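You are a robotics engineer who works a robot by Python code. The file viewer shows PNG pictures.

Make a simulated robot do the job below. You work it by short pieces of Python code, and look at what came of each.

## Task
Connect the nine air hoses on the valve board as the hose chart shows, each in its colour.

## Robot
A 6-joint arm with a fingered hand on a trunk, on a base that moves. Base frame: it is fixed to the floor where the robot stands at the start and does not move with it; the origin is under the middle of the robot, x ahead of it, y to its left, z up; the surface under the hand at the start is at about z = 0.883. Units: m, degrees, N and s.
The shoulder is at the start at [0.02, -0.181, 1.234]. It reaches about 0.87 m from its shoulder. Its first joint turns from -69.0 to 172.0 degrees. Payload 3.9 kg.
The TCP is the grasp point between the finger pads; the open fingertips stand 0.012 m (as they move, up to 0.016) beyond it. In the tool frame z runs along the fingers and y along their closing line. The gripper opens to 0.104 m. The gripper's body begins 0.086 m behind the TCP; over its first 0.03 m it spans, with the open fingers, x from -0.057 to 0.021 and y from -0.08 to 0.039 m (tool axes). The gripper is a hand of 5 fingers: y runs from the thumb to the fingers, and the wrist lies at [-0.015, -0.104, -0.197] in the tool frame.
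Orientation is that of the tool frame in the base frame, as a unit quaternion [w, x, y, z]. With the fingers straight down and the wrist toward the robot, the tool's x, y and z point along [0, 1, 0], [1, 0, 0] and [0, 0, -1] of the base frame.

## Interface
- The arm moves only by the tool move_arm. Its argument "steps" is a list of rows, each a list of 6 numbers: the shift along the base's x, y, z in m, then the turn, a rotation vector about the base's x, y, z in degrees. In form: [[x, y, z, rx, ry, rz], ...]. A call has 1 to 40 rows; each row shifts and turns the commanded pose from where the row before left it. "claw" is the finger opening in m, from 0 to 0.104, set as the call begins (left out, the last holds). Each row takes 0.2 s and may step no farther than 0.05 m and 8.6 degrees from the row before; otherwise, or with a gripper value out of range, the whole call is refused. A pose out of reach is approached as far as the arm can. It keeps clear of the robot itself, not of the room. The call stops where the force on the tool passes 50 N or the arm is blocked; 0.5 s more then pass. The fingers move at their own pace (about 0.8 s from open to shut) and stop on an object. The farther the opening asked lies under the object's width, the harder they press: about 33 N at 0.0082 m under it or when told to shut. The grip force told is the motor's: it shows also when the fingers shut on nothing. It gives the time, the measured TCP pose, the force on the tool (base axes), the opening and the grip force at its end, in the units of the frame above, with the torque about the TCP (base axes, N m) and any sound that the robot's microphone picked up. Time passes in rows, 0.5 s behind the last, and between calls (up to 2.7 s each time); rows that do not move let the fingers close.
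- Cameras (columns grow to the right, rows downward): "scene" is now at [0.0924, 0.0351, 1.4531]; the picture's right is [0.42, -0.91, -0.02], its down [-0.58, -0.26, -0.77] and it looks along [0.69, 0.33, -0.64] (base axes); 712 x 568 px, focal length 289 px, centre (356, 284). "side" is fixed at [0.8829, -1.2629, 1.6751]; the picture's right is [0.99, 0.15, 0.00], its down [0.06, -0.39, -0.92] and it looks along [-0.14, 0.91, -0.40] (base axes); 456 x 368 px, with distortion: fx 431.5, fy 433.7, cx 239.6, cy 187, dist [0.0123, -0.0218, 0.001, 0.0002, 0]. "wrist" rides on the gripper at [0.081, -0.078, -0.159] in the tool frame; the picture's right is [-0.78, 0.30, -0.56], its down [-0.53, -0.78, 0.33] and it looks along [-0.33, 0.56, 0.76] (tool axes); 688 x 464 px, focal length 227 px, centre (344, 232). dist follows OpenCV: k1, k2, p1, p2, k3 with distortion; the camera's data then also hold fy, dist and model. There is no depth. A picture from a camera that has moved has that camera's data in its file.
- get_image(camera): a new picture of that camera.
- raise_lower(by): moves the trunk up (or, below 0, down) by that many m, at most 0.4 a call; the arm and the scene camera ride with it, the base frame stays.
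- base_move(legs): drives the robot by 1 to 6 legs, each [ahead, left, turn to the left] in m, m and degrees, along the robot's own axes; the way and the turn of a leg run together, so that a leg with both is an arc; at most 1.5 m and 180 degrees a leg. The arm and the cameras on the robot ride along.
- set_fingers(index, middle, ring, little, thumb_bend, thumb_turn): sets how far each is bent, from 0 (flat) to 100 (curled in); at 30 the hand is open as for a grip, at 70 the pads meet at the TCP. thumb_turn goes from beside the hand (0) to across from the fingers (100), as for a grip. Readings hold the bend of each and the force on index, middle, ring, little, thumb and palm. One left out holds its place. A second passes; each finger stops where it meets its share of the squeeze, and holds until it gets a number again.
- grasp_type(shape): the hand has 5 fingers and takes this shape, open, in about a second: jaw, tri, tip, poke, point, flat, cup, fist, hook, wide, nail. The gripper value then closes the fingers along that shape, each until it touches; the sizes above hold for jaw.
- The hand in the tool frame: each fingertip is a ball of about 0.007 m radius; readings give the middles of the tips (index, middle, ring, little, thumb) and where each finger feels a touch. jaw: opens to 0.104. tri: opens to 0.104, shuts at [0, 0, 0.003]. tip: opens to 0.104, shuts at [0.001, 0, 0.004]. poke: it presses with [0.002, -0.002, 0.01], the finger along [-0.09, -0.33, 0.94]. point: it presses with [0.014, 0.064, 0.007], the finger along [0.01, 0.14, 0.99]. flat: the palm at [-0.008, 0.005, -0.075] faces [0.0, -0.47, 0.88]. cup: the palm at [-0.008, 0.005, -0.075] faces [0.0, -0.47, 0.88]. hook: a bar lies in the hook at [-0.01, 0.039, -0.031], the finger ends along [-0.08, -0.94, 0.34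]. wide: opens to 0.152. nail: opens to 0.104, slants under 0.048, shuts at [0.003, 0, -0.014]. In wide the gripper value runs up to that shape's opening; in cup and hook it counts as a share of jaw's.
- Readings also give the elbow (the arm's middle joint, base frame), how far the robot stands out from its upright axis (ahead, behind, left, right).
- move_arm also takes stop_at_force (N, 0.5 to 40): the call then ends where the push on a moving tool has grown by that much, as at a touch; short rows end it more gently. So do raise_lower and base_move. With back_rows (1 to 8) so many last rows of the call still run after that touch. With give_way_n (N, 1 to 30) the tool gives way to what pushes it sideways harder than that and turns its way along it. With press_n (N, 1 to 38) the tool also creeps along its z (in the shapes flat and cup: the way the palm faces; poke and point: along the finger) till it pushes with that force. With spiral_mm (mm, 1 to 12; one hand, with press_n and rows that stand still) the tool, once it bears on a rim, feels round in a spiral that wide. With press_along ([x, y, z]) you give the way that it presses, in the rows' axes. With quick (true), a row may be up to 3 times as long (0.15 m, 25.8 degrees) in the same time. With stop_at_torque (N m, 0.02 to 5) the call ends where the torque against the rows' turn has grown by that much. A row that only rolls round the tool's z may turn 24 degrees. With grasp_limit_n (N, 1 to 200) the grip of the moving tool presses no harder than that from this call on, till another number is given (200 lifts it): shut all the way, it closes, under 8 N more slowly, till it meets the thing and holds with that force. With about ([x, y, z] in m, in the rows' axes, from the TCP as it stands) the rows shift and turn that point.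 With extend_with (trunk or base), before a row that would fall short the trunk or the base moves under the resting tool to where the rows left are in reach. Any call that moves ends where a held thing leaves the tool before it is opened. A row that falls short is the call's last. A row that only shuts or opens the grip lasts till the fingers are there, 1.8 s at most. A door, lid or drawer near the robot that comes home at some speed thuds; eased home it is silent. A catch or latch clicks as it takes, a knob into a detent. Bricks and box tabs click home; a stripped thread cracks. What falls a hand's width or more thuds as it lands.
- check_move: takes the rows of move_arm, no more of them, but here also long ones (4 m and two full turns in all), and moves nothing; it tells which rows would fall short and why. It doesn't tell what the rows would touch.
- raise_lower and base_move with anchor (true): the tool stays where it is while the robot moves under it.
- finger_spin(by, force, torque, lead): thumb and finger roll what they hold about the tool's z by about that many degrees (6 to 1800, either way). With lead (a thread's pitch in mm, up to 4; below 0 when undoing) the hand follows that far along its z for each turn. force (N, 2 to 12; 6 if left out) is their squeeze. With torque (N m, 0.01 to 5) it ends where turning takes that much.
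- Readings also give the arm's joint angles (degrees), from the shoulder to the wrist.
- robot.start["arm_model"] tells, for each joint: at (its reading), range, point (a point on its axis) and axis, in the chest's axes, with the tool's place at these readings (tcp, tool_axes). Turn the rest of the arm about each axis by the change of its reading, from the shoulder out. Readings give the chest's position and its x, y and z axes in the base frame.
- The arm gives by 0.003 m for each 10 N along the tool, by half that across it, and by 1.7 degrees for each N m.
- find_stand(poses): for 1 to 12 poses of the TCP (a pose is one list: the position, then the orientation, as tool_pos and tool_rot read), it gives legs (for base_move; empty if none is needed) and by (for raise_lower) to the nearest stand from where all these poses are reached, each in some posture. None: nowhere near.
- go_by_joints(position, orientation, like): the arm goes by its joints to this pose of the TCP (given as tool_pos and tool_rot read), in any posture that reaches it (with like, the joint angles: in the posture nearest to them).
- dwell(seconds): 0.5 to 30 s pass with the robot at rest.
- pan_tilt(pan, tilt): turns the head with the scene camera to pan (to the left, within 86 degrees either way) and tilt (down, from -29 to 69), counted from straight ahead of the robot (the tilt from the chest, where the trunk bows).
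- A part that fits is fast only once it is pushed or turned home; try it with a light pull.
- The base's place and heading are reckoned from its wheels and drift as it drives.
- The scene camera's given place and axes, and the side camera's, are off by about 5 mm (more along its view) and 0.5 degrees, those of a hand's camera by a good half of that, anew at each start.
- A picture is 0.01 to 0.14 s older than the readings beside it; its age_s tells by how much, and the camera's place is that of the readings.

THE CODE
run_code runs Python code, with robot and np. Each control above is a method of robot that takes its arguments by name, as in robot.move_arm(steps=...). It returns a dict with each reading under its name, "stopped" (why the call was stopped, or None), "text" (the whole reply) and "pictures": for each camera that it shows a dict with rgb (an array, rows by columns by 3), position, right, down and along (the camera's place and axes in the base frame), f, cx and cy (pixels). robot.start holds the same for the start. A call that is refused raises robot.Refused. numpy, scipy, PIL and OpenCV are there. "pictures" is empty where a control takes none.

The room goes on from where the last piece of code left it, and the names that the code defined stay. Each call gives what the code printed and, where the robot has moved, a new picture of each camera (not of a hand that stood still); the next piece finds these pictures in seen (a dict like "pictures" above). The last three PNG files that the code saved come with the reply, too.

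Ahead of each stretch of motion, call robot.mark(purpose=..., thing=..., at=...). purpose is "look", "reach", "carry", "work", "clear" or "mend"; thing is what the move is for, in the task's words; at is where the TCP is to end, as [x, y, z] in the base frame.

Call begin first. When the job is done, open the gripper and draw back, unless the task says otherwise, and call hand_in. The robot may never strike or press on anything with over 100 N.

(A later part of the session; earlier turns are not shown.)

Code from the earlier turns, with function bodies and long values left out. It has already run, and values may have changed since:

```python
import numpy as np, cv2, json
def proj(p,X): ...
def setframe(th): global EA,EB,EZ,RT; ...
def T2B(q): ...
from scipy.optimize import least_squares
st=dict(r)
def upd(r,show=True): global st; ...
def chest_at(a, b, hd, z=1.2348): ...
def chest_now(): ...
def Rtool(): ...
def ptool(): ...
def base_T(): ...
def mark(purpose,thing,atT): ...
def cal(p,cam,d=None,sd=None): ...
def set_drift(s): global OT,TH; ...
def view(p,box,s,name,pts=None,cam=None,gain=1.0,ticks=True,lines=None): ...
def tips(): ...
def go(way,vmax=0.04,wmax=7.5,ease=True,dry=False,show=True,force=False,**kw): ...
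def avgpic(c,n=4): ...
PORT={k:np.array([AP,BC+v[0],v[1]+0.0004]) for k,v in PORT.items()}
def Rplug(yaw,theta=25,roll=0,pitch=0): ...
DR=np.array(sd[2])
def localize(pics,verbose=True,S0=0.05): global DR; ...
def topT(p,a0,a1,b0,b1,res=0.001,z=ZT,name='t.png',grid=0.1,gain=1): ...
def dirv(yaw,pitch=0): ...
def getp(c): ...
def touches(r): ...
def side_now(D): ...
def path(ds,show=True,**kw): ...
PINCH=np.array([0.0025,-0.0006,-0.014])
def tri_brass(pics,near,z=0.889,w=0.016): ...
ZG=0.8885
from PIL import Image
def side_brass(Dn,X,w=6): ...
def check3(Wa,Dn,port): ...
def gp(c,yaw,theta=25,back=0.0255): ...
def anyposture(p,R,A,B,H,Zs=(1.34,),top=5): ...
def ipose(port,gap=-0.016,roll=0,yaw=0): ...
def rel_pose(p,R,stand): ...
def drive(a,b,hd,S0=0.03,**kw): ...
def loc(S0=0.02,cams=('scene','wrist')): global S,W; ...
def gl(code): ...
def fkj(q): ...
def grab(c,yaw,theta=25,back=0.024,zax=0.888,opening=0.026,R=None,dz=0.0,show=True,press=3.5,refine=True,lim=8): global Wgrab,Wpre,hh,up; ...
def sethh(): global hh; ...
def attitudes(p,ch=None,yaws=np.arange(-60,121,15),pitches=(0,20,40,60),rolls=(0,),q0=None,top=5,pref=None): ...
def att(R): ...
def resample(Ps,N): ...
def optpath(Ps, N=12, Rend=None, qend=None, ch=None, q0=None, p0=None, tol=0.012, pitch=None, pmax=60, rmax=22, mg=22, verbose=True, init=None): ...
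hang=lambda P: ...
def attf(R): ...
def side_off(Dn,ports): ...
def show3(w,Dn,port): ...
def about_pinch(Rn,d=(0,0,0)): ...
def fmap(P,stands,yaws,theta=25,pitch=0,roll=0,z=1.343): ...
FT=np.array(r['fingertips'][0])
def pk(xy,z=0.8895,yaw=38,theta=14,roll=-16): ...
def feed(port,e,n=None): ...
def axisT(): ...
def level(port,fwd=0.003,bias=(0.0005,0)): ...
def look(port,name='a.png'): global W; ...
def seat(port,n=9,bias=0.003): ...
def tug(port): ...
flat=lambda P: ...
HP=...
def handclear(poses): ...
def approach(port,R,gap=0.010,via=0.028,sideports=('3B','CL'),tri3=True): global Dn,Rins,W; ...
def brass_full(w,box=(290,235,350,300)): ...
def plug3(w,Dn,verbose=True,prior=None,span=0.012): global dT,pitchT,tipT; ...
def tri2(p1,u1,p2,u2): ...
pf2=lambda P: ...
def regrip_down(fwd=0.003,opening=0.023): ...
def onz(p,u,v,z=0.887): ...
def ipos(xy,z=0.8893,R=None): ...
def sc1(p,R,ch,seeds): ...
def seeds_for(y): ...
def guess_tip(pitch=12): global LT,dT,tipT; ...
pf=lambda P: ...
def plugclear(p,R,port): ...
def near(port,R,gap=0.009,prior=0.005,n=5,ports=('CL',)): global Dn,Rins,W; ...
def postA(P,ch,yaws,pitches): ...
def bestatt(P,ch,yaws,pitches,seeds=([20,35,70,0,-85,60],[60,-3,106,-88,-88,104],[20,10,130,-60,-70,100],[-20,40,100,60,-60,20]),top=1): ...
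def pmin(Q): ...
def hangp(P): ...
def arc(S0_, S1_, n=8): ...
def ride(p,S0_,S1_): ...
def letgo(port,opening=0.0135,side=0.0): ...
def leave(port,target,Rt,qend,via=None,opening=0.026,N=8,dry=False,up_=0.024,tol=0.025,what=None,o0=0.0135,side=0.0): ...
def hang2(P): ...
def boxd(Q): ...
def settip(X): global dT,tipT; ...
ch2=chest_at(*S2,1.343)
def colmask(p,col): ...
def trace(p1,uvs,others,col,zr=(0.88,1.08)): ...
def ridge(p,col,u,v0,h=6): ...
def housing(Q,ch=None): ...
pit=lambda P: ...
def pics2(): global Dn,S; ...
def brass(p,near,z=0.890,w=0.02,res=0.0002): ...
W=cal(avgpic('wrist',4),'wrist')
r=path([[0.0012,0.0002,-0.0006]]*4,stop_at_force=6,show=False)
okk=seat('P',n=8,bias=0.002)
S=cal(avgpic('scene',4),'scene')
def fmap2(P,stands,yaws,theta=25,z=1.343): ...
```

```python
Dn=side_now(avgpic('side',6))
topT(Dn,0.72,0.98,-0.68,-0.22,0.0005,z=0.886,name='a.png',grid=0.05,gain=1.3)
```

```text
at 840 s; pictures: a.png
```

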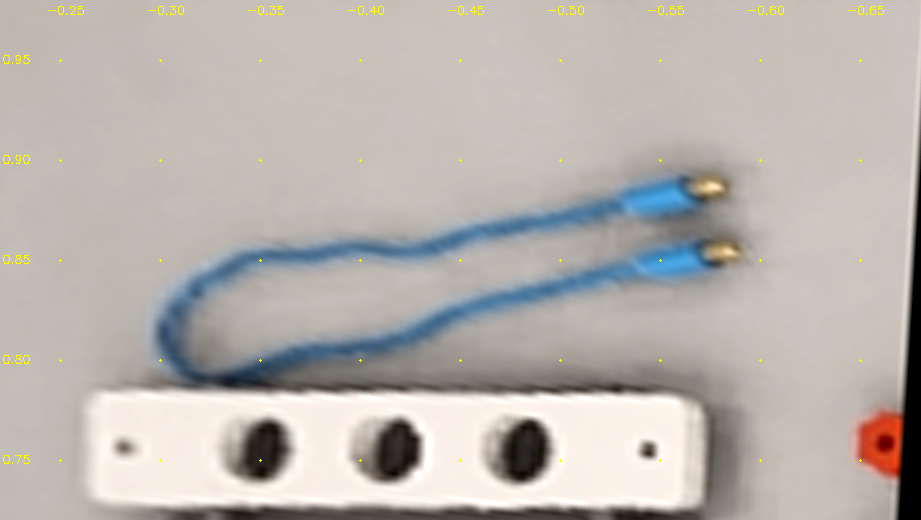

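```python
cB=np.array([0.854,-0.581]);yB=-78
def gr(c,yaw,back=0.024,theta=19,roll=0):
    R=Rplug(yaw+180,theta=theta,roll=roll);return np.r_[np.array(c[:2])-dirv(yaw)[:2]*back,ZG]-R@PINCH,R
pG,RG=gr(cB,yB)
for ro in (0,4,8):
    p,R=gr(cB,yB,roll=ro);P=p+HP@R.T;k=P[:,2]<0.912;print(ro,len(HP),'min a of low points',P[k,0].min().round(4),P[k][P[k,0].argsort()[:3]].round(3).tolist())
for s_ in [(0.11,-0.45,50),(0.11,-0.52,50),(0.11,-0.52,42),(0.11,-0.45,42),(0.11,-0.40,42),(0.11,-0.58,50),(0.11,-0.48,58)]:
    ch=chest_at(*s_,1.343);sg,qg=sc1(pG,RG,ch,[[19,44,51,51,-37,25],[40,20,50,60,-50,0]])
    print(s_,'grasp',np.round(sg),None if qg is None else qg.round())
    if qg is None: continue
    way,Q=optpath([pG+[0,0,0.03],(0.835,-0.47,1.03),(0.80,-0.33,1.18),(0.775,-0.22,1.36),(0.76,-0.18,1.53)],N=10,ch=ch,q0=qg,p0=pG,pitch=hangp,tol=0.015,verbose=False)
    cp,C=ch;print('   lift',round(pmin(Q)),boxd(Q).min(),Q[-1].round())
```

```text
0 13 min a of low points 0.7993 [[0.799, -0.571, 0.889], [0.83, -0.552, 0.885], [0.862, -0.545, 0.885]]
4 13 min a of low points 0.7994 [[0.799, -0.571, 0.892], [0.83, -0.552, 0.886], [0.862, -0.545, 0.884]]
8 13 min a of low points 0.7998 [[0.8, -0.571, 0.896], [0.83, -0.552, 0.888], [0.862, -0.546, 0.883]]
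(0.11, -0.45, 50) grasp 21.0 [ -9.  58.  71.  66. -31.  25.]
   lift -119 0.102 [ -71.  174.   47.  183. -234.  -18.]
(0.11, -0.52, 50) grasp 28.0 [  1.  49.  72.  50. -38.  31.]
   lift 27 0.127 [ 68.  29.  74.  84. -53.  50.]
(0.11, -0.52, 42) grasp 37.0 [ 17.  37.  65.  43. -47.  19.]
   lift 40 0.133 [ 73.  17.  68.  76. -55.  50.]
(0.11, -0.45, 42) grasp 33.0 [ 11.  46.  65.  56. -43.  14.]
   lift -70 0.189 [-20. 158.  91.  69.  11. 159.]
(0.11, -0.4, 42) grasp 31.0 [  7.  51.  62.  67. -41.   7.]
   lift -140 0.079 [ -47.  166.   10.   -7. -255.  -50.]
(0.11, -0.58, 50) grasp 34.0 [ 10.  41.  70.  39. -44.  32.]
   lift 38 0.147 [ 70.  19.  72.  65. -49.  57.]
(0.11, -0.48, 58) grasp 5.0 [-30.  68.  75.  61. -15.  49.]
   lift -129 0.043 [-114.  159.  273.  177.  -54.   84.]
at 840 s; pictures: none, as the robot has not moved
```

```python
SF=(0.105,-0.52,42);chF=chest_at(*SF,1.343);sg,qg=sc1(pG,RG,chF,[[17,37,65,43,-47,19]])
way,Q=optpath([pG+[0,0,0.05],(0.745,-0.51,1.11)],N=5,ch=chF,q0=qg,p0=pG,pitch=lambda P:0,tol=0.01,rmax=25,verbose=True)
pPre,RPre=way[-1][:2];qPre=Q[-1];pT_,RT_=rel_pose(pPre,RPre,SF);print(pT_)
leave('P',pT_,RT_,qPre,dry=True,N=8,via=[np.array([0.78,0.63,1.02])],tol=0.012)
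ride(pT_,base_T(),SF)
```

```text
[ 0.846 -0.554  0.928] [105  -3   1] [ 17  43  71  52 -53  18] off 0.002 clr 0.24
[ 0.823 -0.543  0.973] [111  -1   3] [ 16  48  80  60 -60  19] off 0.001 clr 0.26
[ 0.797 -0.532  1.018] [118   0   5] [ 15  53  87  67 -66  20] off 0.001 clr 0.28
[ 0.771 -0.521  1.064] [124   0   6] [ 15  58  94  73 -71  20] off 0.001 clr 0.3
[ 0.745 -0.51   1.11 ] [131  -1   6] [ 17  63 100  79 -75  21] off 0.0 clr 0.31
[0.7356 0.6429 1.11  ]
[0.809 0.626 0.987] [10 -1  6] [ 31  17  73 -22 -96 113] off 0.006 clr 0.13
[0.796 0.628 1.004] [27 -2  9] [ 25  22  87  -9 -95 101] off 0.005 clr 0.15
[0.782 0.631 1.02 ] [44 -3 10] [ 20  29  96   5 -93  88] off 0.003 clr 0.18
[0.772 0.634 1.039] [62 -4 10] [ 18  37 102  19 -91  76] off 0.002 clr 0.21
[0.763 0.637 1.056] [79 -5 11] [ 17  44 103  34 -88  63] off 0.002 clr 0.24
[0.754 0.639 1.074] [95 -5 11] [ 18  50 103  48 -85  49] off 0.002 clr 0.27
[0.745 0.641 1.092] [111  -3   9] [ 19  55 101  63 -82  35] off 0.001 clr 0.29
[0.736 0.643 1.11 ] [125  -1   6] [ 20  60  99  76 -79  20] off 0.0 clr 0.3
rows 21 err 0.0 qmin [ 17.  13.  51. -34. -96.  20.] qmax [ 40.  60. 104.  76. -79. 129.] qend [ 20.  60.  99.  76. -79.  20.] step 8.0 elbow minz 1.075 wrist max a,b 0.733 0.733
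    hand a<=0.831 (end 0.823) z>=0.966 b<=0.688 | cam a<=0.851
[ 0.09  0.54 37.19] [0.731 0.499 1.11 ]
[ 0.09  0.39 37.88] [0.728 0.355 1.11 ]
[ 0.09  0.24 38.57] [0.726 0.211 1.11 ]
[ 0.09  0.09 39.25] [0.726 0.066 1.11 ]
[ 0.09 -0.06 39.94] [ 0.729 -0.078  1.11 ]
[ 0.09 -0.22 40.63] [ 0.732 -0.222  1.11 ]
[ 0.1  -0.37 41.31] [ 0.738 -0.366  1.11 ]
[ 0.11 -0.52 42.  ] [ 0.745 -0.51   1.11 ]
at 840 s; pictures: scene, wrist, side
```

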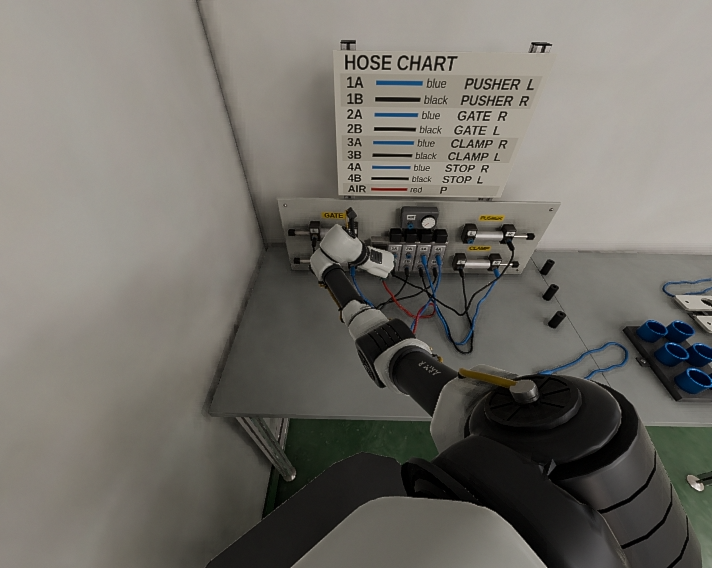

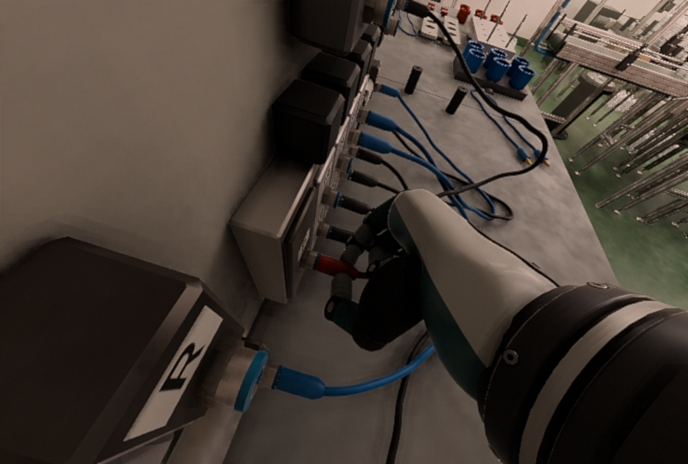

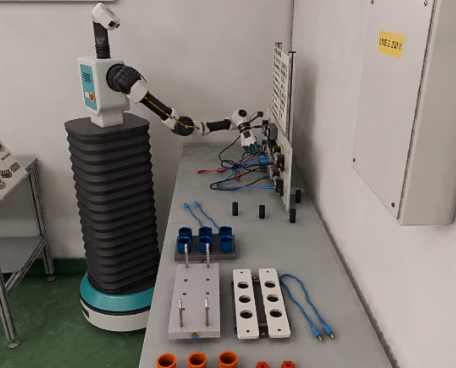

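```python
way,Q=optpath([pG+[0,0,0.05],(0.725,-0.50,1.11)],N=5,ch=chF,q0=qg,p0=pG,pitch=lambda P:0,tol=0.01,rmax=25,verbose=False)
pPre,RPre=way[-1][:2];qPre=Q[-1];pT_,RT_=rel_pose(pPre,RPre,SF);print(pT_,qPre)
if leave('P',pT_,RT_,qPre,N=8,via=[np.array([0.775,0.63,1.02])],tol=0.012,o0=0.015,side=-0.001,opening=0.019,what=('far blue hose',pG)):
    S=cal(avgpic('scene',3),'scene');Sboard=S;topT(S,0.42,0.88,0.15,0.85,0.0006,z=0.887,name='b.png',grid=0.05,gain=1.5)
    r=drive(*SF,S0=0.05)
    a=topT(W,0.74,0.96,-0.68,-0.26,0.0005,z=0.886,name=None,grid=0.05,gain=1.6);c=topT(S,0.74,0.96,-0.68,-0.26,0.0005,z=0.886,name=None,grid=0.05,gain=1.3)
    Image.fromarray(np.vstack([a,c])).save('a.png')
```

```text
[0.7167 0.6548 1.11  ] [ 15.7798  62.5436 103.4629  79.9843 -75.9201  20.5752]
rows 21 err 0.0 qmin [ 16.  13.  51. -34. -96.  20.] qmax [ 40.  60. 106.  78. -79. 129.] qend [ 19.  60. 102.  78. -79.  20.] step 9.0 elbow minz 1.073 wrist max a,b 0.733 0.732
    hand a<=0.831 (end 0.808) z>=0.967 b<=0.688 | cam a<=0.850
open 0.0157 [0.0, 0.0, 0.1, 0.1, 0.1, 0.1] [-0.5  1.1 -0.1]
t 846.7 stop None T [0.7156 0.6534 1.1085] F [-0.3367  0.2943 -0.6   ] M [ 0.0097 -0.0025  0.01  ] gap 0.0189 gf 0.0 ff [0.0, 0.0, 0.1, 0.0, 0.0, 0.0] q [18.2, 60.7, 0.0, 103.0, 78.6, -78.4, 20.5]
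{"joints allow a turn about the tool's z of": [50.0, -70.0]}
t 856.6 stop None T [ 0.6796 -0.4626  1.1091] F [-0.4043  0.8286  0.4   ] M [-0.005  -0.0194  0.    ] gap 0.0189 gf 0.0 ff [0.0, 0.0, 0.1, 0.0, 0.0, 0.0] q [18.5, 60.4, 0.0, 102.9, 78.4, -78.6, 20.4]
too few 0
at 857 s; pictures: scene, wrist, side, b.png, a.png
```

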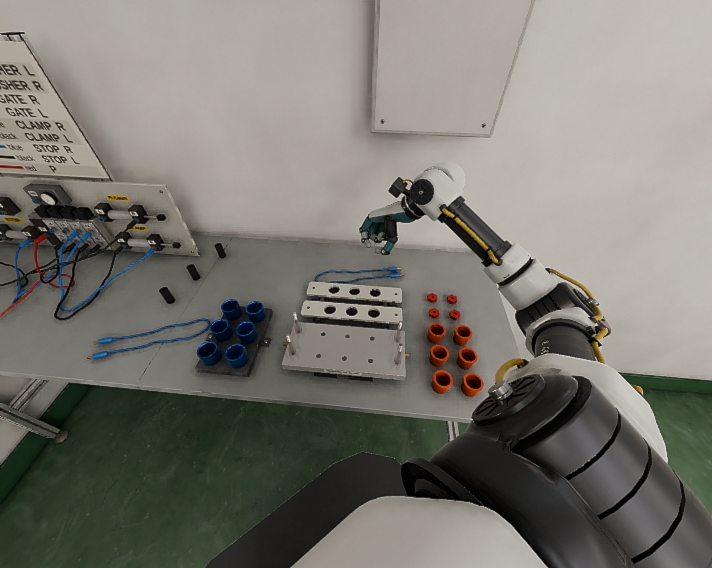

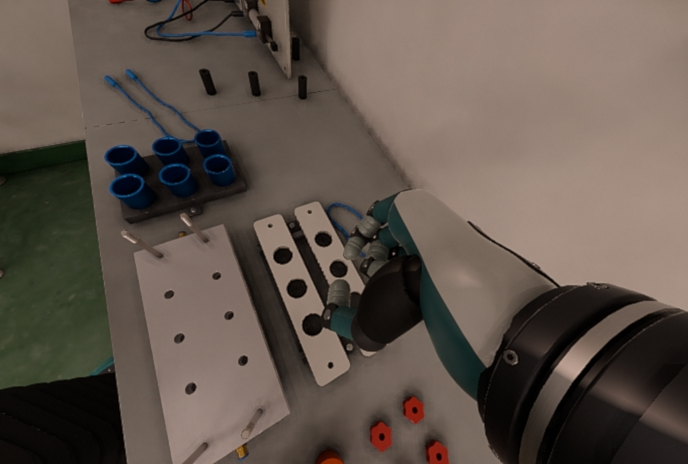

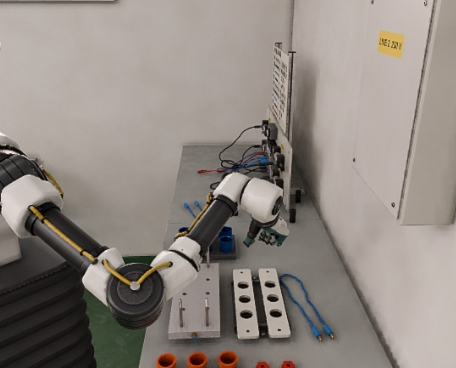

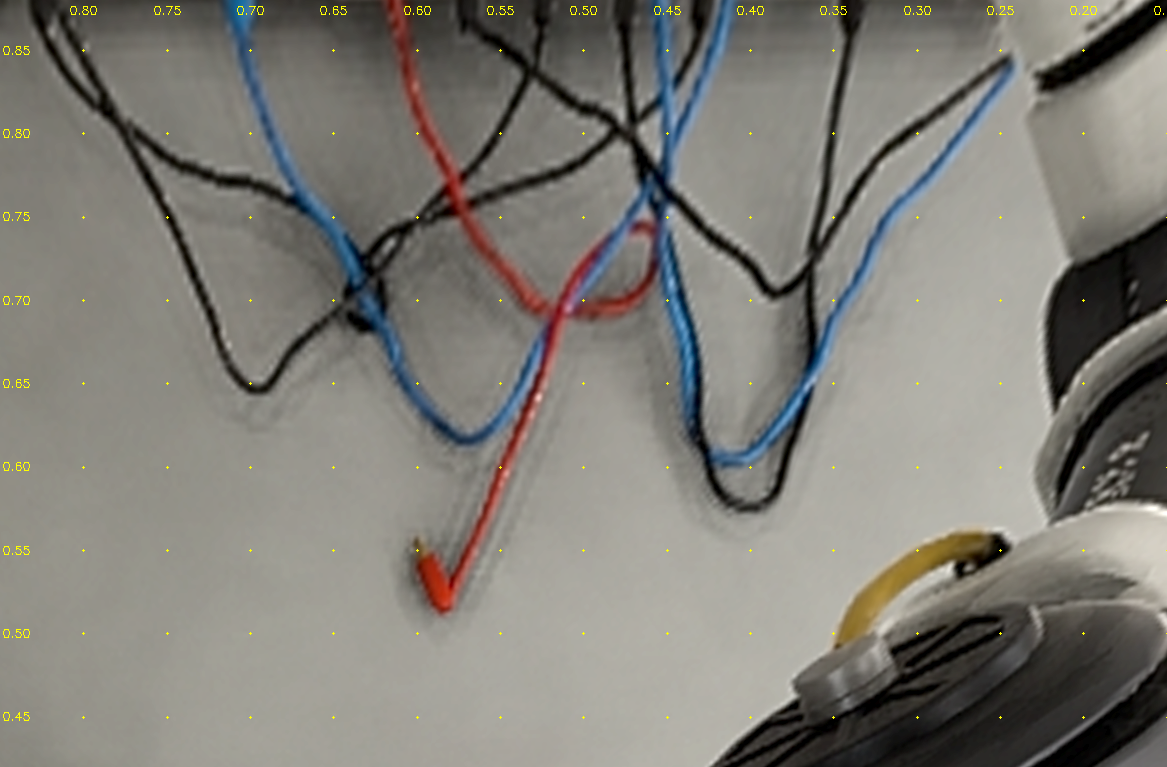

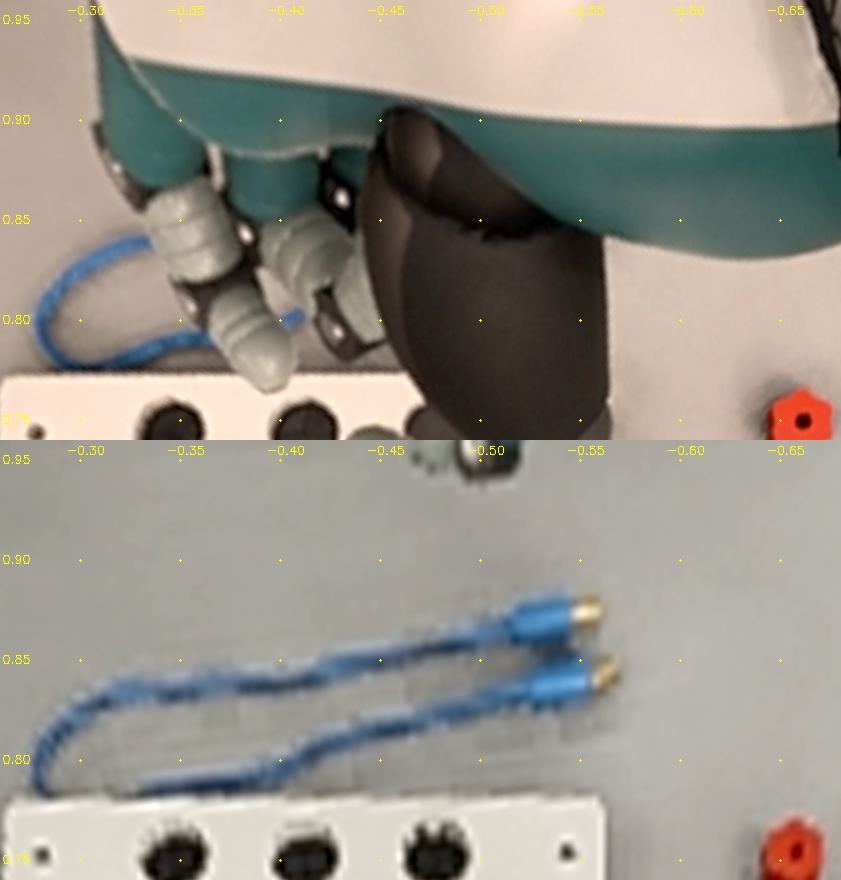

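```python
print(base_T(),DR,st['robot x, y, heading'],st['text'][:200])
view(S,(0,150,240,330),6,'a.png',gain=1.4,pts=[PORT[k] for k in PORT]+[(0.672,0.126,0.935),(0.776,0.097,0.935),(0.892,0.056,0.935),(0.887,0.137,1.148)])
```

```text
(np.float64(0.061544045389767904), np.float64(-0.47336166252115597), np.float64(41.00702045655234)) [-0.0154 -0.0032 -0.0418] [0.1941, -0.4387, 55.6] time_s: 856.6
tool_pos: [0.7895, -0.2726, 1.1091]
tool_rot: [-0.213, 0.275, 0.937, 0.009]
wrist_force: [-0.6, 0.7, 0.4]
torque: [0.0, -0.02, 0.0]
finger_gap: 0.0189
grip_force: 0.0
shape: nail
bend: [
at 857 s; pictures: a.png
```

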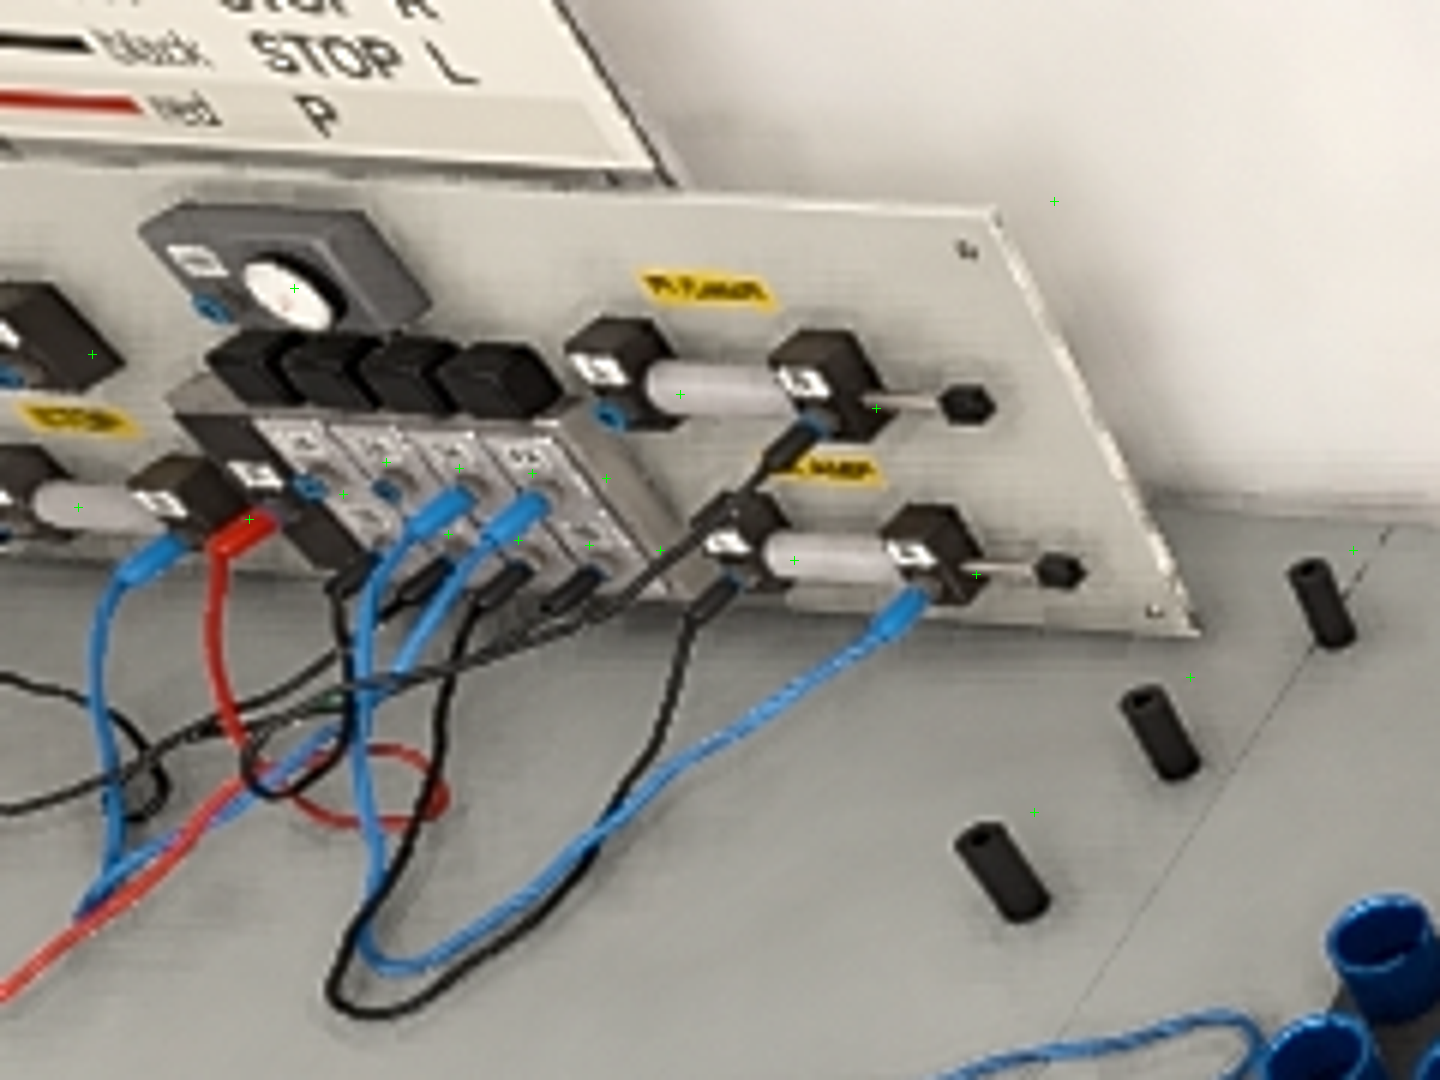

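```python
def manfit(p,pairs):
    global DR
    def f(x):
        set_drift(x);return np.ravel([proj(p,T2B(np.array(X)))-u for X,u in pairs])
    o=least_squares(f,DR,x_scale=0.01);DR=o.x;set_drift(DR);print(DR,o.fun.round(1),np.round(base_T(),3))
Z6=lambda x,y:np.array([x/6,150+y/6])
manfit(S,[(PORT['AIR'],Z6(210,308)),(PORT['PL'],Z6(610,415)),(PORT['1A'],Z6(310,487)),(PORT['2A'],Z6(388,490)),((0.672,0.126,0.935),Z6(980,835)),((0.776,0.097,0.935),Z6(1145,697)),((0.892,0.056,0.935),Z6(1307,568))])
localize([S],S0=0.01);print(ptool())
topT(S,0.74,0.96,-0.68,-0.26,0.0004,z=0.886,name='a.png',grid=0.05,gain=1.3)
```

```text
[-0.0007 -0.0037 -0.0628] [ 0.3  0.6  0.4  0.1  0.4  0.2 -0.1  0.5  0.1 -0.1 -0.9 -0.2 -0.4 -0.5] [ 0.066 -0.478 39.804]
drift [ 1.7 -8.4] -3.37 n 6 rms 0.19 base [ 0.069 -0.483 40.031]
[ 0.6873 -0.483   1.1091]
at 857 s; pictures: a.png
```

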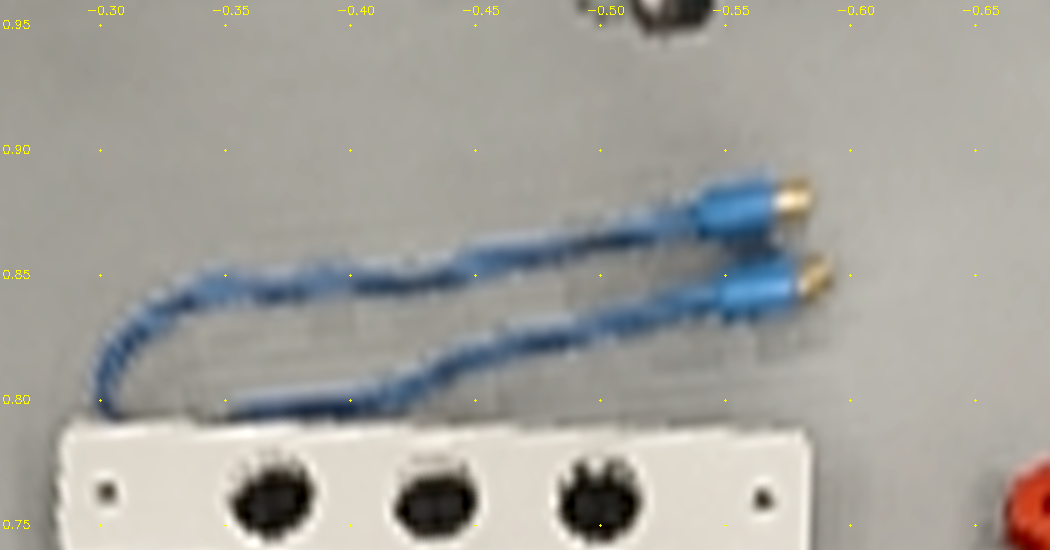

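```python
print(r['text'][-400:])
cB=np.array([0.8485,-0.586]);yB=-80;pG,RG=gr(cB,yB,roll=2)
sg,qg=sc1(pG,RG,chest_now(),[[17,37,65,43,-47,19]]);print(sg,qg)
pHi=np.array([0.53,0.86,1.55]);print(bestatt(pHi,ch2,range(135,196,15),(50,60,70,80),top=6,seeds=([60,10,100,100,-80,60],)))
```

```text
0177, -0.0145]]
joint angles: [18.5, 60.4, 0.0, 102.9, 78.4, -78.6, 20.4]
elbow: [0.6333, -0.6282, 1.2001]
trunk travel left (down, up): [-0.444, 0.013]
robot x, y, heading: [0.1941, -0.4387, 55.6]
stands out: [0.536, 0.287, 0.284, 0.546]
chest position: [0.1811, -0.466, 1.3406]
chest axes: [[0.5611, 0.8277, -0.0013], [-0.8277, 0.5611, 0.0041], [0.0042, -0.0012, 1.0]]
head pan, tilt: [-35.1, 45.0]
20.899125152131795 [ 35.3022  36.3351  40.8991  46.7865 -47.3035   2.3201]
[(39, 165, 80, [62, 30, 98, 125, -75, 77]), (36, 150, 70, [62, 34, 108, 110, -73, 82]), (32, 150, 80, [56, 36, 112, 113, -62, 86]), (31, 150, 60, [68, 32, 104, 107, -84, 79]), (30, 165, 70, [68, 28, 93, 121, -85, 73]), (26, 135, 60, [64, 35, 118, 93, -79, 92])]
at 857 s; pictures: none, as the robot has not moved
```

```python
mark('reach','far blue hose, one plug',pG)
way,Q=optpath([(0.80,-0.53,1.0),pG+[0,0,0.03]],N=6,Rend=RG,qend=qg,pitch=lambda P:0,tol=0.015,rmax=25,verbose=False)
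r=go(way,vmax=0.04,wmax=7)
W=cal(avgpic('wrist',2),'wrist');print(tips())
a=topT(W,0.76,0.92,-0.62,-0.46,0.0002,z=0.887,name=None,grid=0.02,gain=1.8);b=topT(W,0.76,0.92,-0.62,-0.46,0.0002,z=0.905,name=None,grid=0.02,gain=1.8)
Image.fromarray(np.hstack([a,b])).save('a.png')
```

```text
rows 9 err 0.0 qmin [ 19.  38.  50.  46. -79.   9.] qmax [ 32.  59. 100.  77. -52.  19.] qend [ 32.  38.  50.  46. -52.   9.] step 8.0 elbow minz 1.136 wrist max a,b 0.761 -0.615
    hand a<=0.908 (end 0.908) z>=0.915 b<=-0.452 | cam a<=0.777
t 859.5 stop None T [ 0.8456 -0.5623  0.9059] F [ 0.3158  0.0158 -1.2   ] M [-0.0043  0.022  -0.02  ] gap 0.0189 gf 0.1 ff [0.0, 0.0, 0.0, 0.0, 0.0, 0.0] q [30.4, 39.0, 0.0, 52.6, 45.8, -52.4, 9.9]
{"joints allow a turn about the tool's z of": [60.0, -20.0]}
[[ 0.8629 -0.5611  0.919 ]
 [ 0.8472 -0.5862  0.9475]
 [ 0.847  -0.6044  0.9515]
 [ 0.8492 -0.6172  0.9532]
 [ 0.8291 -0.5678  0.921 ]]
at 859 s; pictures: scene, wrist, side, a.png
```

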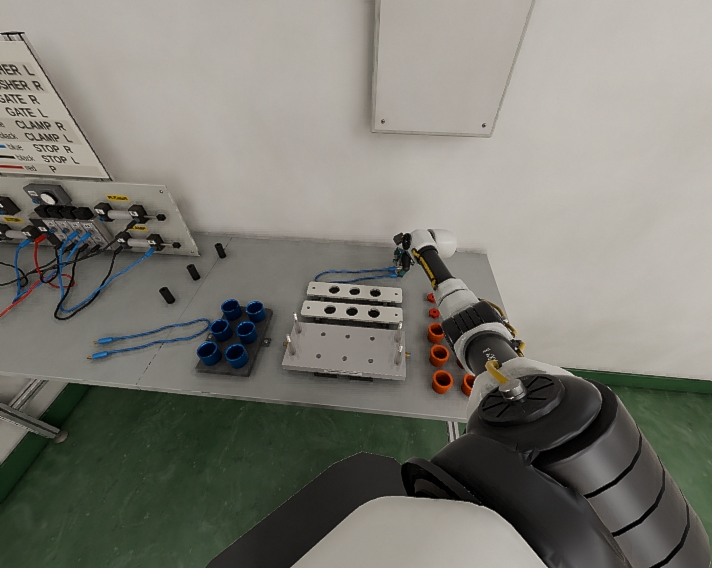

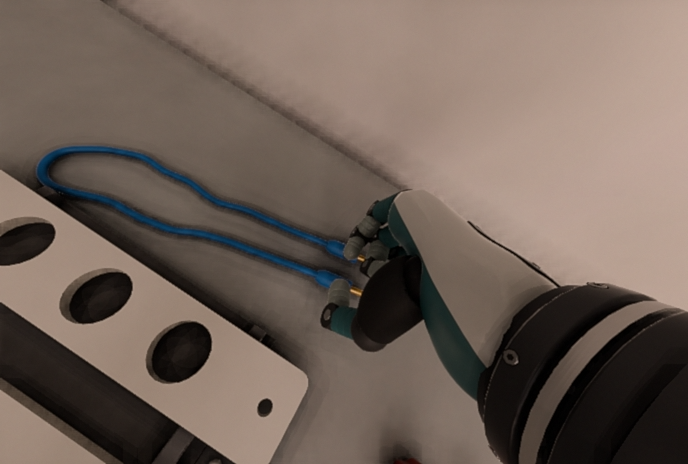

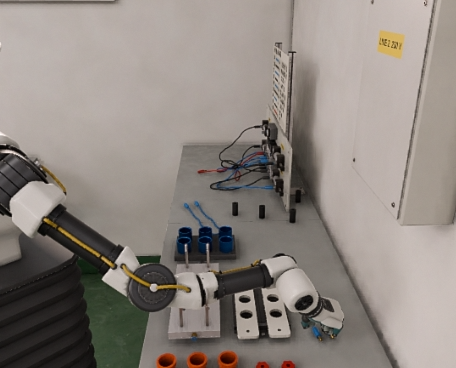

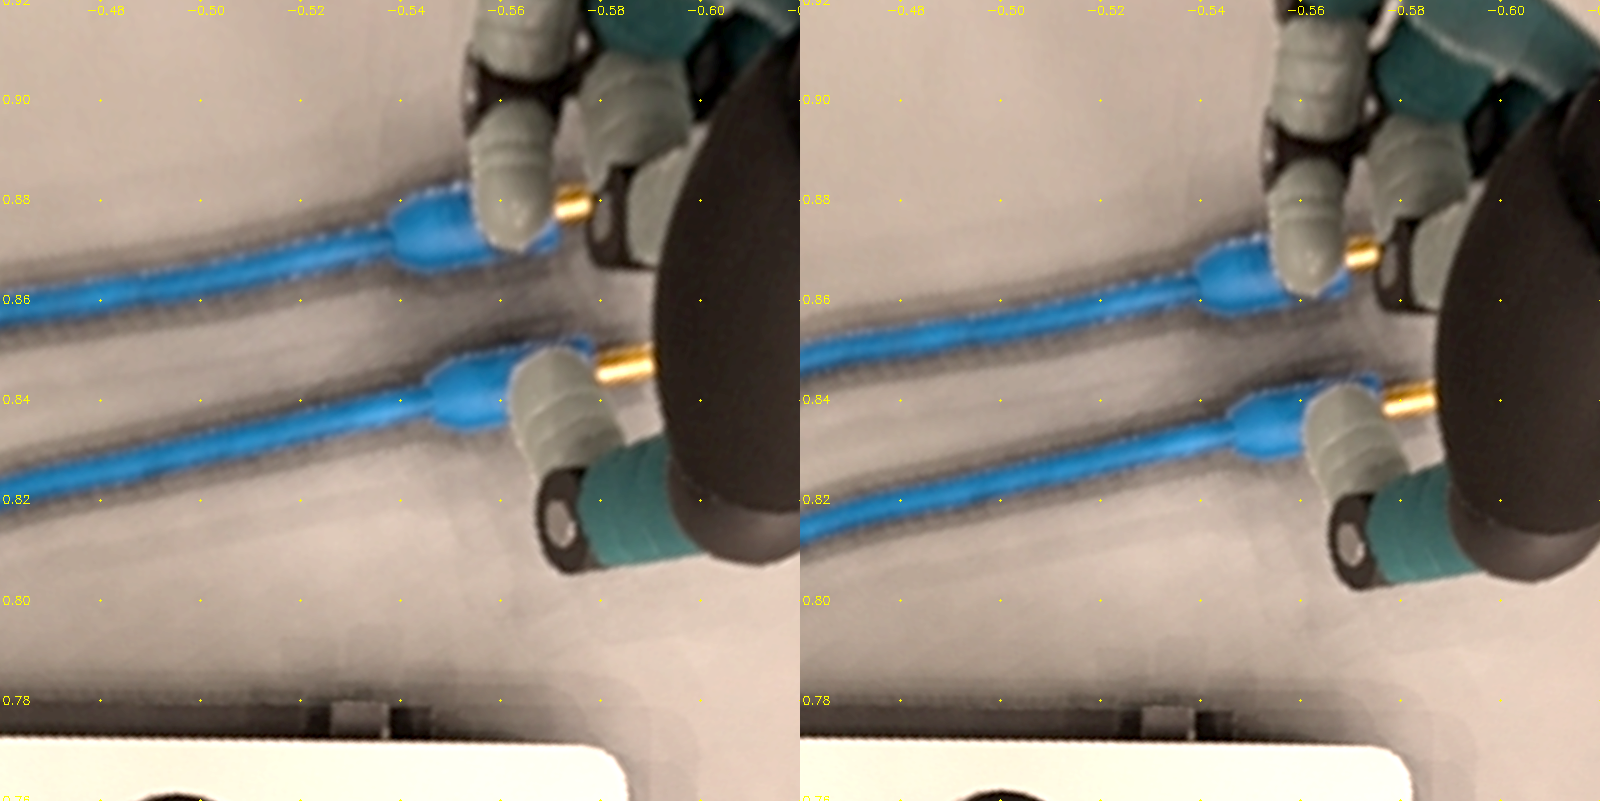

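```python
mid=tips()[[0,4]].mean(0);d=np.array([0.8415,-0.5622,0.8865])-mid;print(d)
r=path([[d[0],d[1],-0.014],[0,0,-0.008]],show=False)
r=path([[0,0,(d[2]+0.022-0.001)/3]]*3,stop_at_force=4);print(tips()[[0,4]],touches(r))
r=path([[0,0,0]]*3,claw=0,grasp_limit_n=8,press_n=3.5,press_along=[0,0,-1]);print(tips()[[0,4]],touches(r))
Wgrab=getp('wrist');view(Wgrab,(270,215,400,325),8,'a.png',gain=2.2)
```

```text
[-0.0045  0.0023 -0.0335]
t 861.3 stop stopped in row 3: the force on the tool changed by as much as was asked; the commanded pose now lies on the row's line, as far along as the tool got T [ 0.842  -0.5572  0.8852] F [0.0805 0.289  2.3   ] M [ 0.0047 -0.0947  0.02  ] gap 0.0184 gf 0.2 ff [2.9, 0.1, 0.1, 0.0, 0.0, 0.1] q [30.6, 37.4, 0.0, 49.6, 45.9, -49.2, 7.9]
{'touch': [[-0.0021, 0.0338, -0.0141], None, None, None, None], "joints allow a turn about the tool's z of": [60.0, -10.0], 'stopped in row 3': "the force on the tool changed by as much as was asked; the commanded pose now lies on the row's line, as far along as the tool got"}
[[ 0.8594 -0.5557  0.8976]
 [ 0.8254 -0.5628  0.9001]] [[0.8768, -0.5578, 0.897], None, None, None, None]
t 863.9 stop None T [ 0.8395 -0.5571  0.885 ] F [ 0.0474 -0.9475  4.4   ] M [ 0.0038  0.0508 -0.03  ] gap 0.0 gf 8.0 ff [0.0, 0.0, 0.0, 0.1, 10.6, 0.0] q [30.3, 37.5, 0.0, 49.8, 46.0, -49.2, 8.0]
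{'mean force': [0.44, -0.03, 4.91], 'touch': [None, None, None, None, [0.0023, -0.0021, -0.0113]], "joints allow a turn about the tool's z of": [60.0, -10.0]}
[[ 0.8422 -0.5567  0.9009]
 [ 0.8324 -0.56    0.9019]] [None, None, None, None, [0.8379, -0.5589, 0.8965]]
at 864 s; pictures: scene, wrist, side, a.png
```

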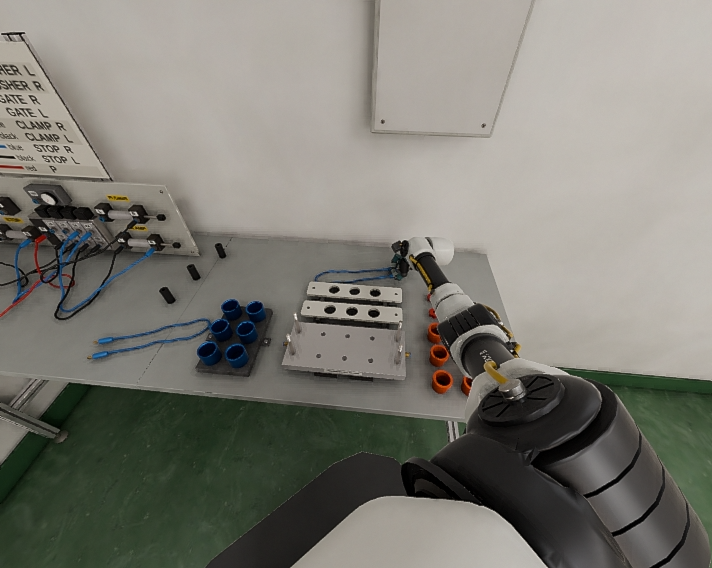

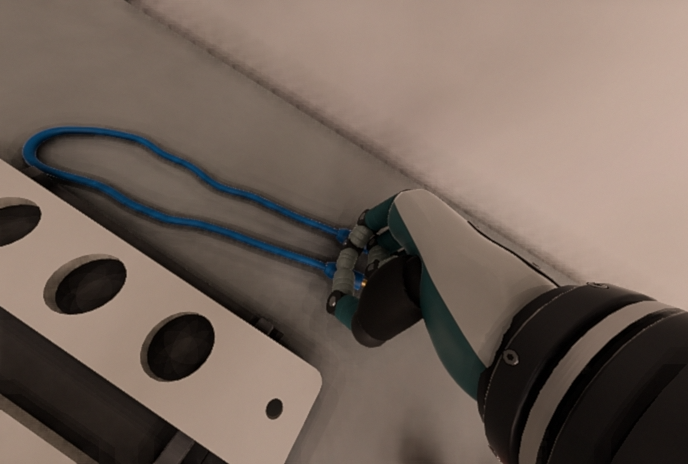

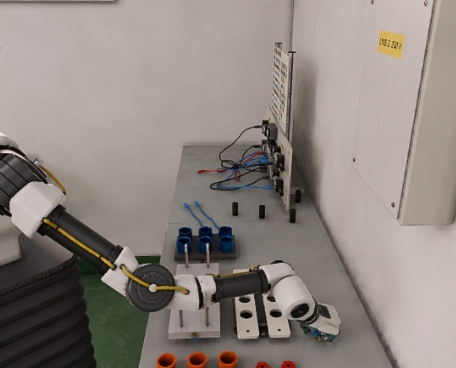

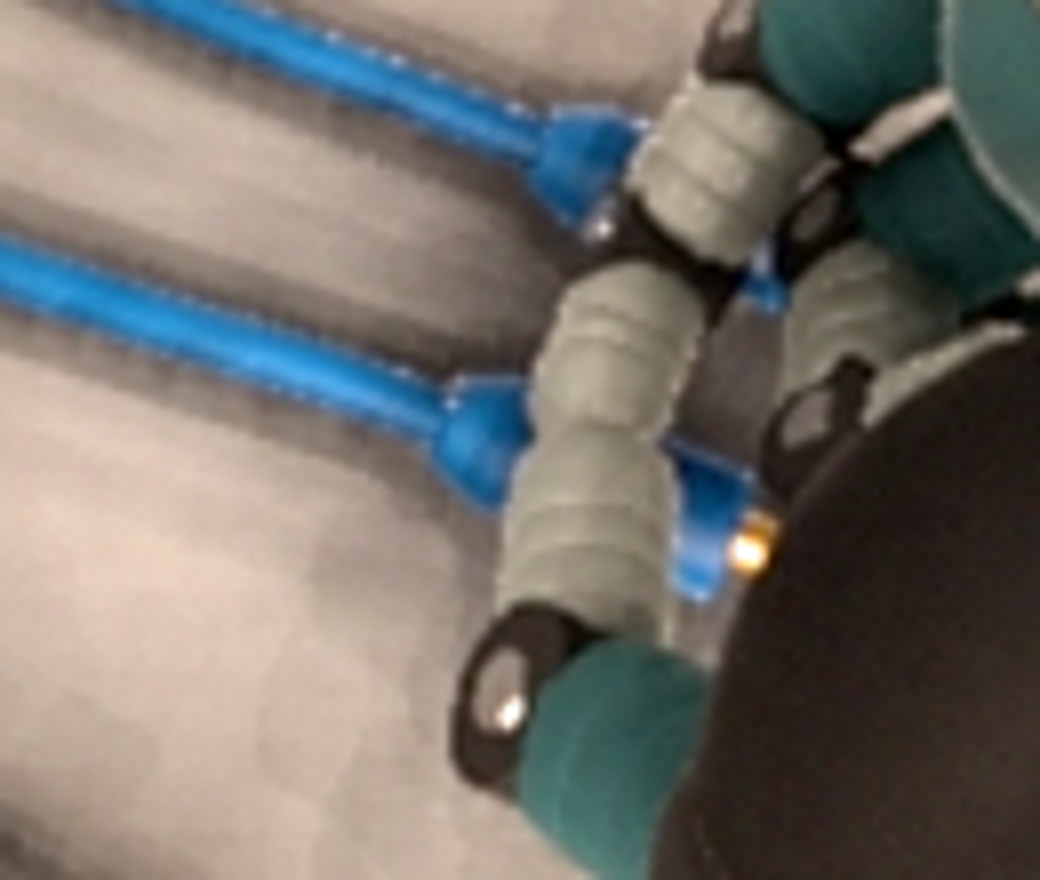

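```python
mark('mend','far blue hose, neighbouring plug',np.array([0.89,-0.555,0.889]))
Rpk=Rplug(98,theta=14,roll=-8);pP=np.r_[0.859,-0.556,0.8895]-Rpk@FT
r=go([(ptool()+[0.002,0,0.02],Rtool()),(pP+[0,0,0.035],Rpk)],vmax=0.02,wmax=6,show=False)
upd(robot.grasp_type(shape='poke'),False);print(tips()[0])
W=getp('wrist');topT(W,0.80,0.92,-0.62,-0.48,0.0002,z=0.888,name='a.png',grid=0.02,gain=1.8)
```

```text
[ 0.8447 -0.5538  0.8887]
at 867 s; pictures: scene, wrist, side, a.png
```

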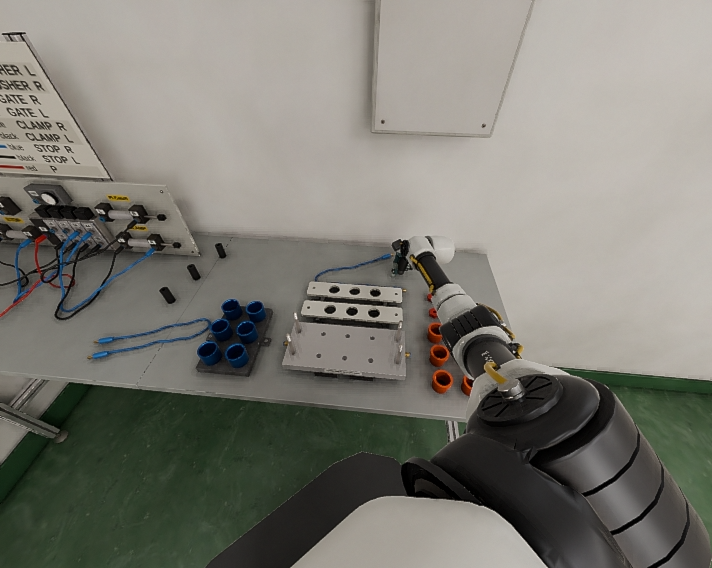

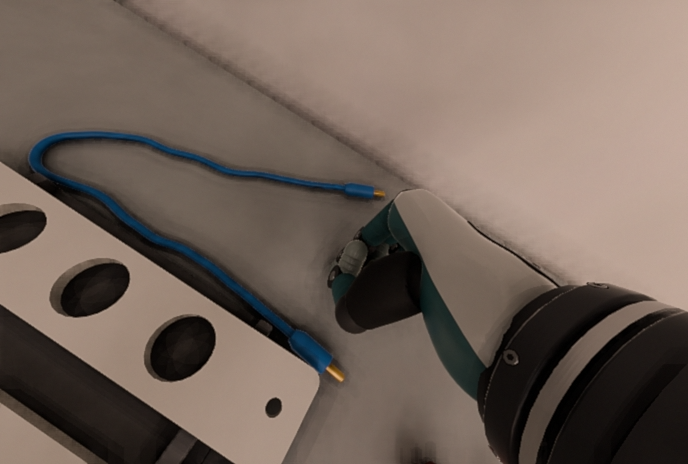

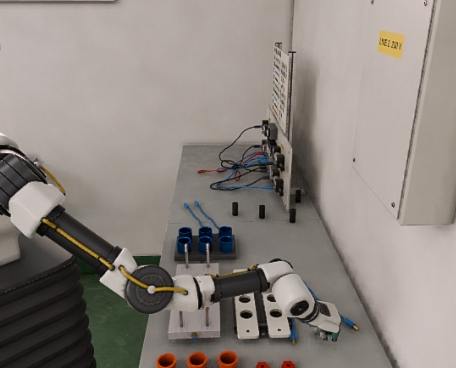

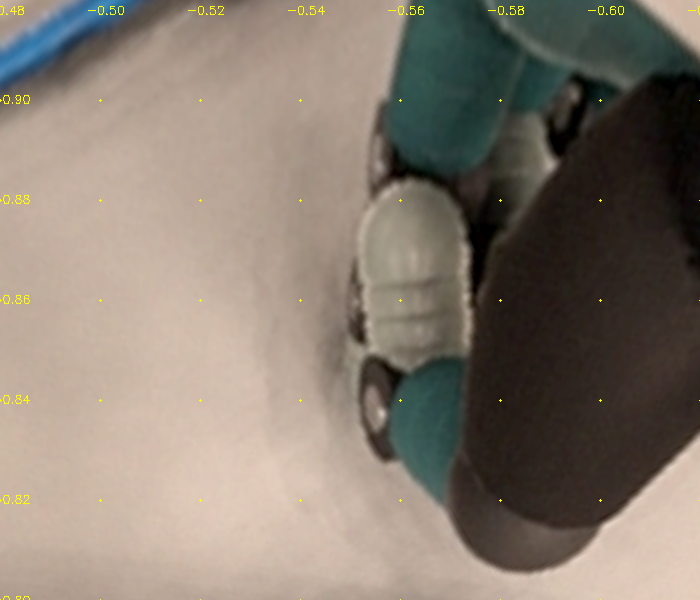

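```python
print(r['stopped']);print(st['text'][:700]);print(ptool())
W=cal(avgpic('wrist',2),'wrist');topT(W,0.74,1.02,-0.64,-0.26,0.0003,z=0.887,name='a.png',grid=0.05,gain=1.8)
```

```text
stopped in row 3: the held thing left the tool; the commanded pose is now the measured one
time_s: 866.6
tool_pos: [0.9586, -0.3037, 0.8917]
tool_rot: [-0.144, 0.529, 0.832, 0.08]
wrist_force: [1.6, 0.3, 5.8]
torque: [0.03, -0.03, 0.01]
finger_gap: 0.0
grip_force: 0.1
shape: poke
bend: [70.0, 90.0, 91.0, 92.0, 100.0, 94.0]
finger forces: [5.2, 0.1, 0.1, 0.0, 0.0, 0.0]
fingertips: [[0.0029, 0.0037, 0.0041], [-0.0094, -0.0035, -0.0422], [-0.0261, -0.0062, -0.0484], [-0.0381, -0.0087, -0.0548], [0.0109, 0.0003, -0.0389]]
touch: [[-0.0048, 0.0055, 0.0109], -, -, -, -]
joint angles: [29.4, 38.0, 0.0, 51.8, 45.5, -49.5, 9.5]
elbow: [0.6048, -0.5208, 1.133]
trunk travel left (down, up): [-0.444, 0.013]
robot x, y, heading: [0.194, -0.4387, 55.6]
stands out: [0.575, 0.287, 0.284, 0.645]
c
[ 0.8418 -0.5584  0.8917]
at 867 s; pictures: a.png
```

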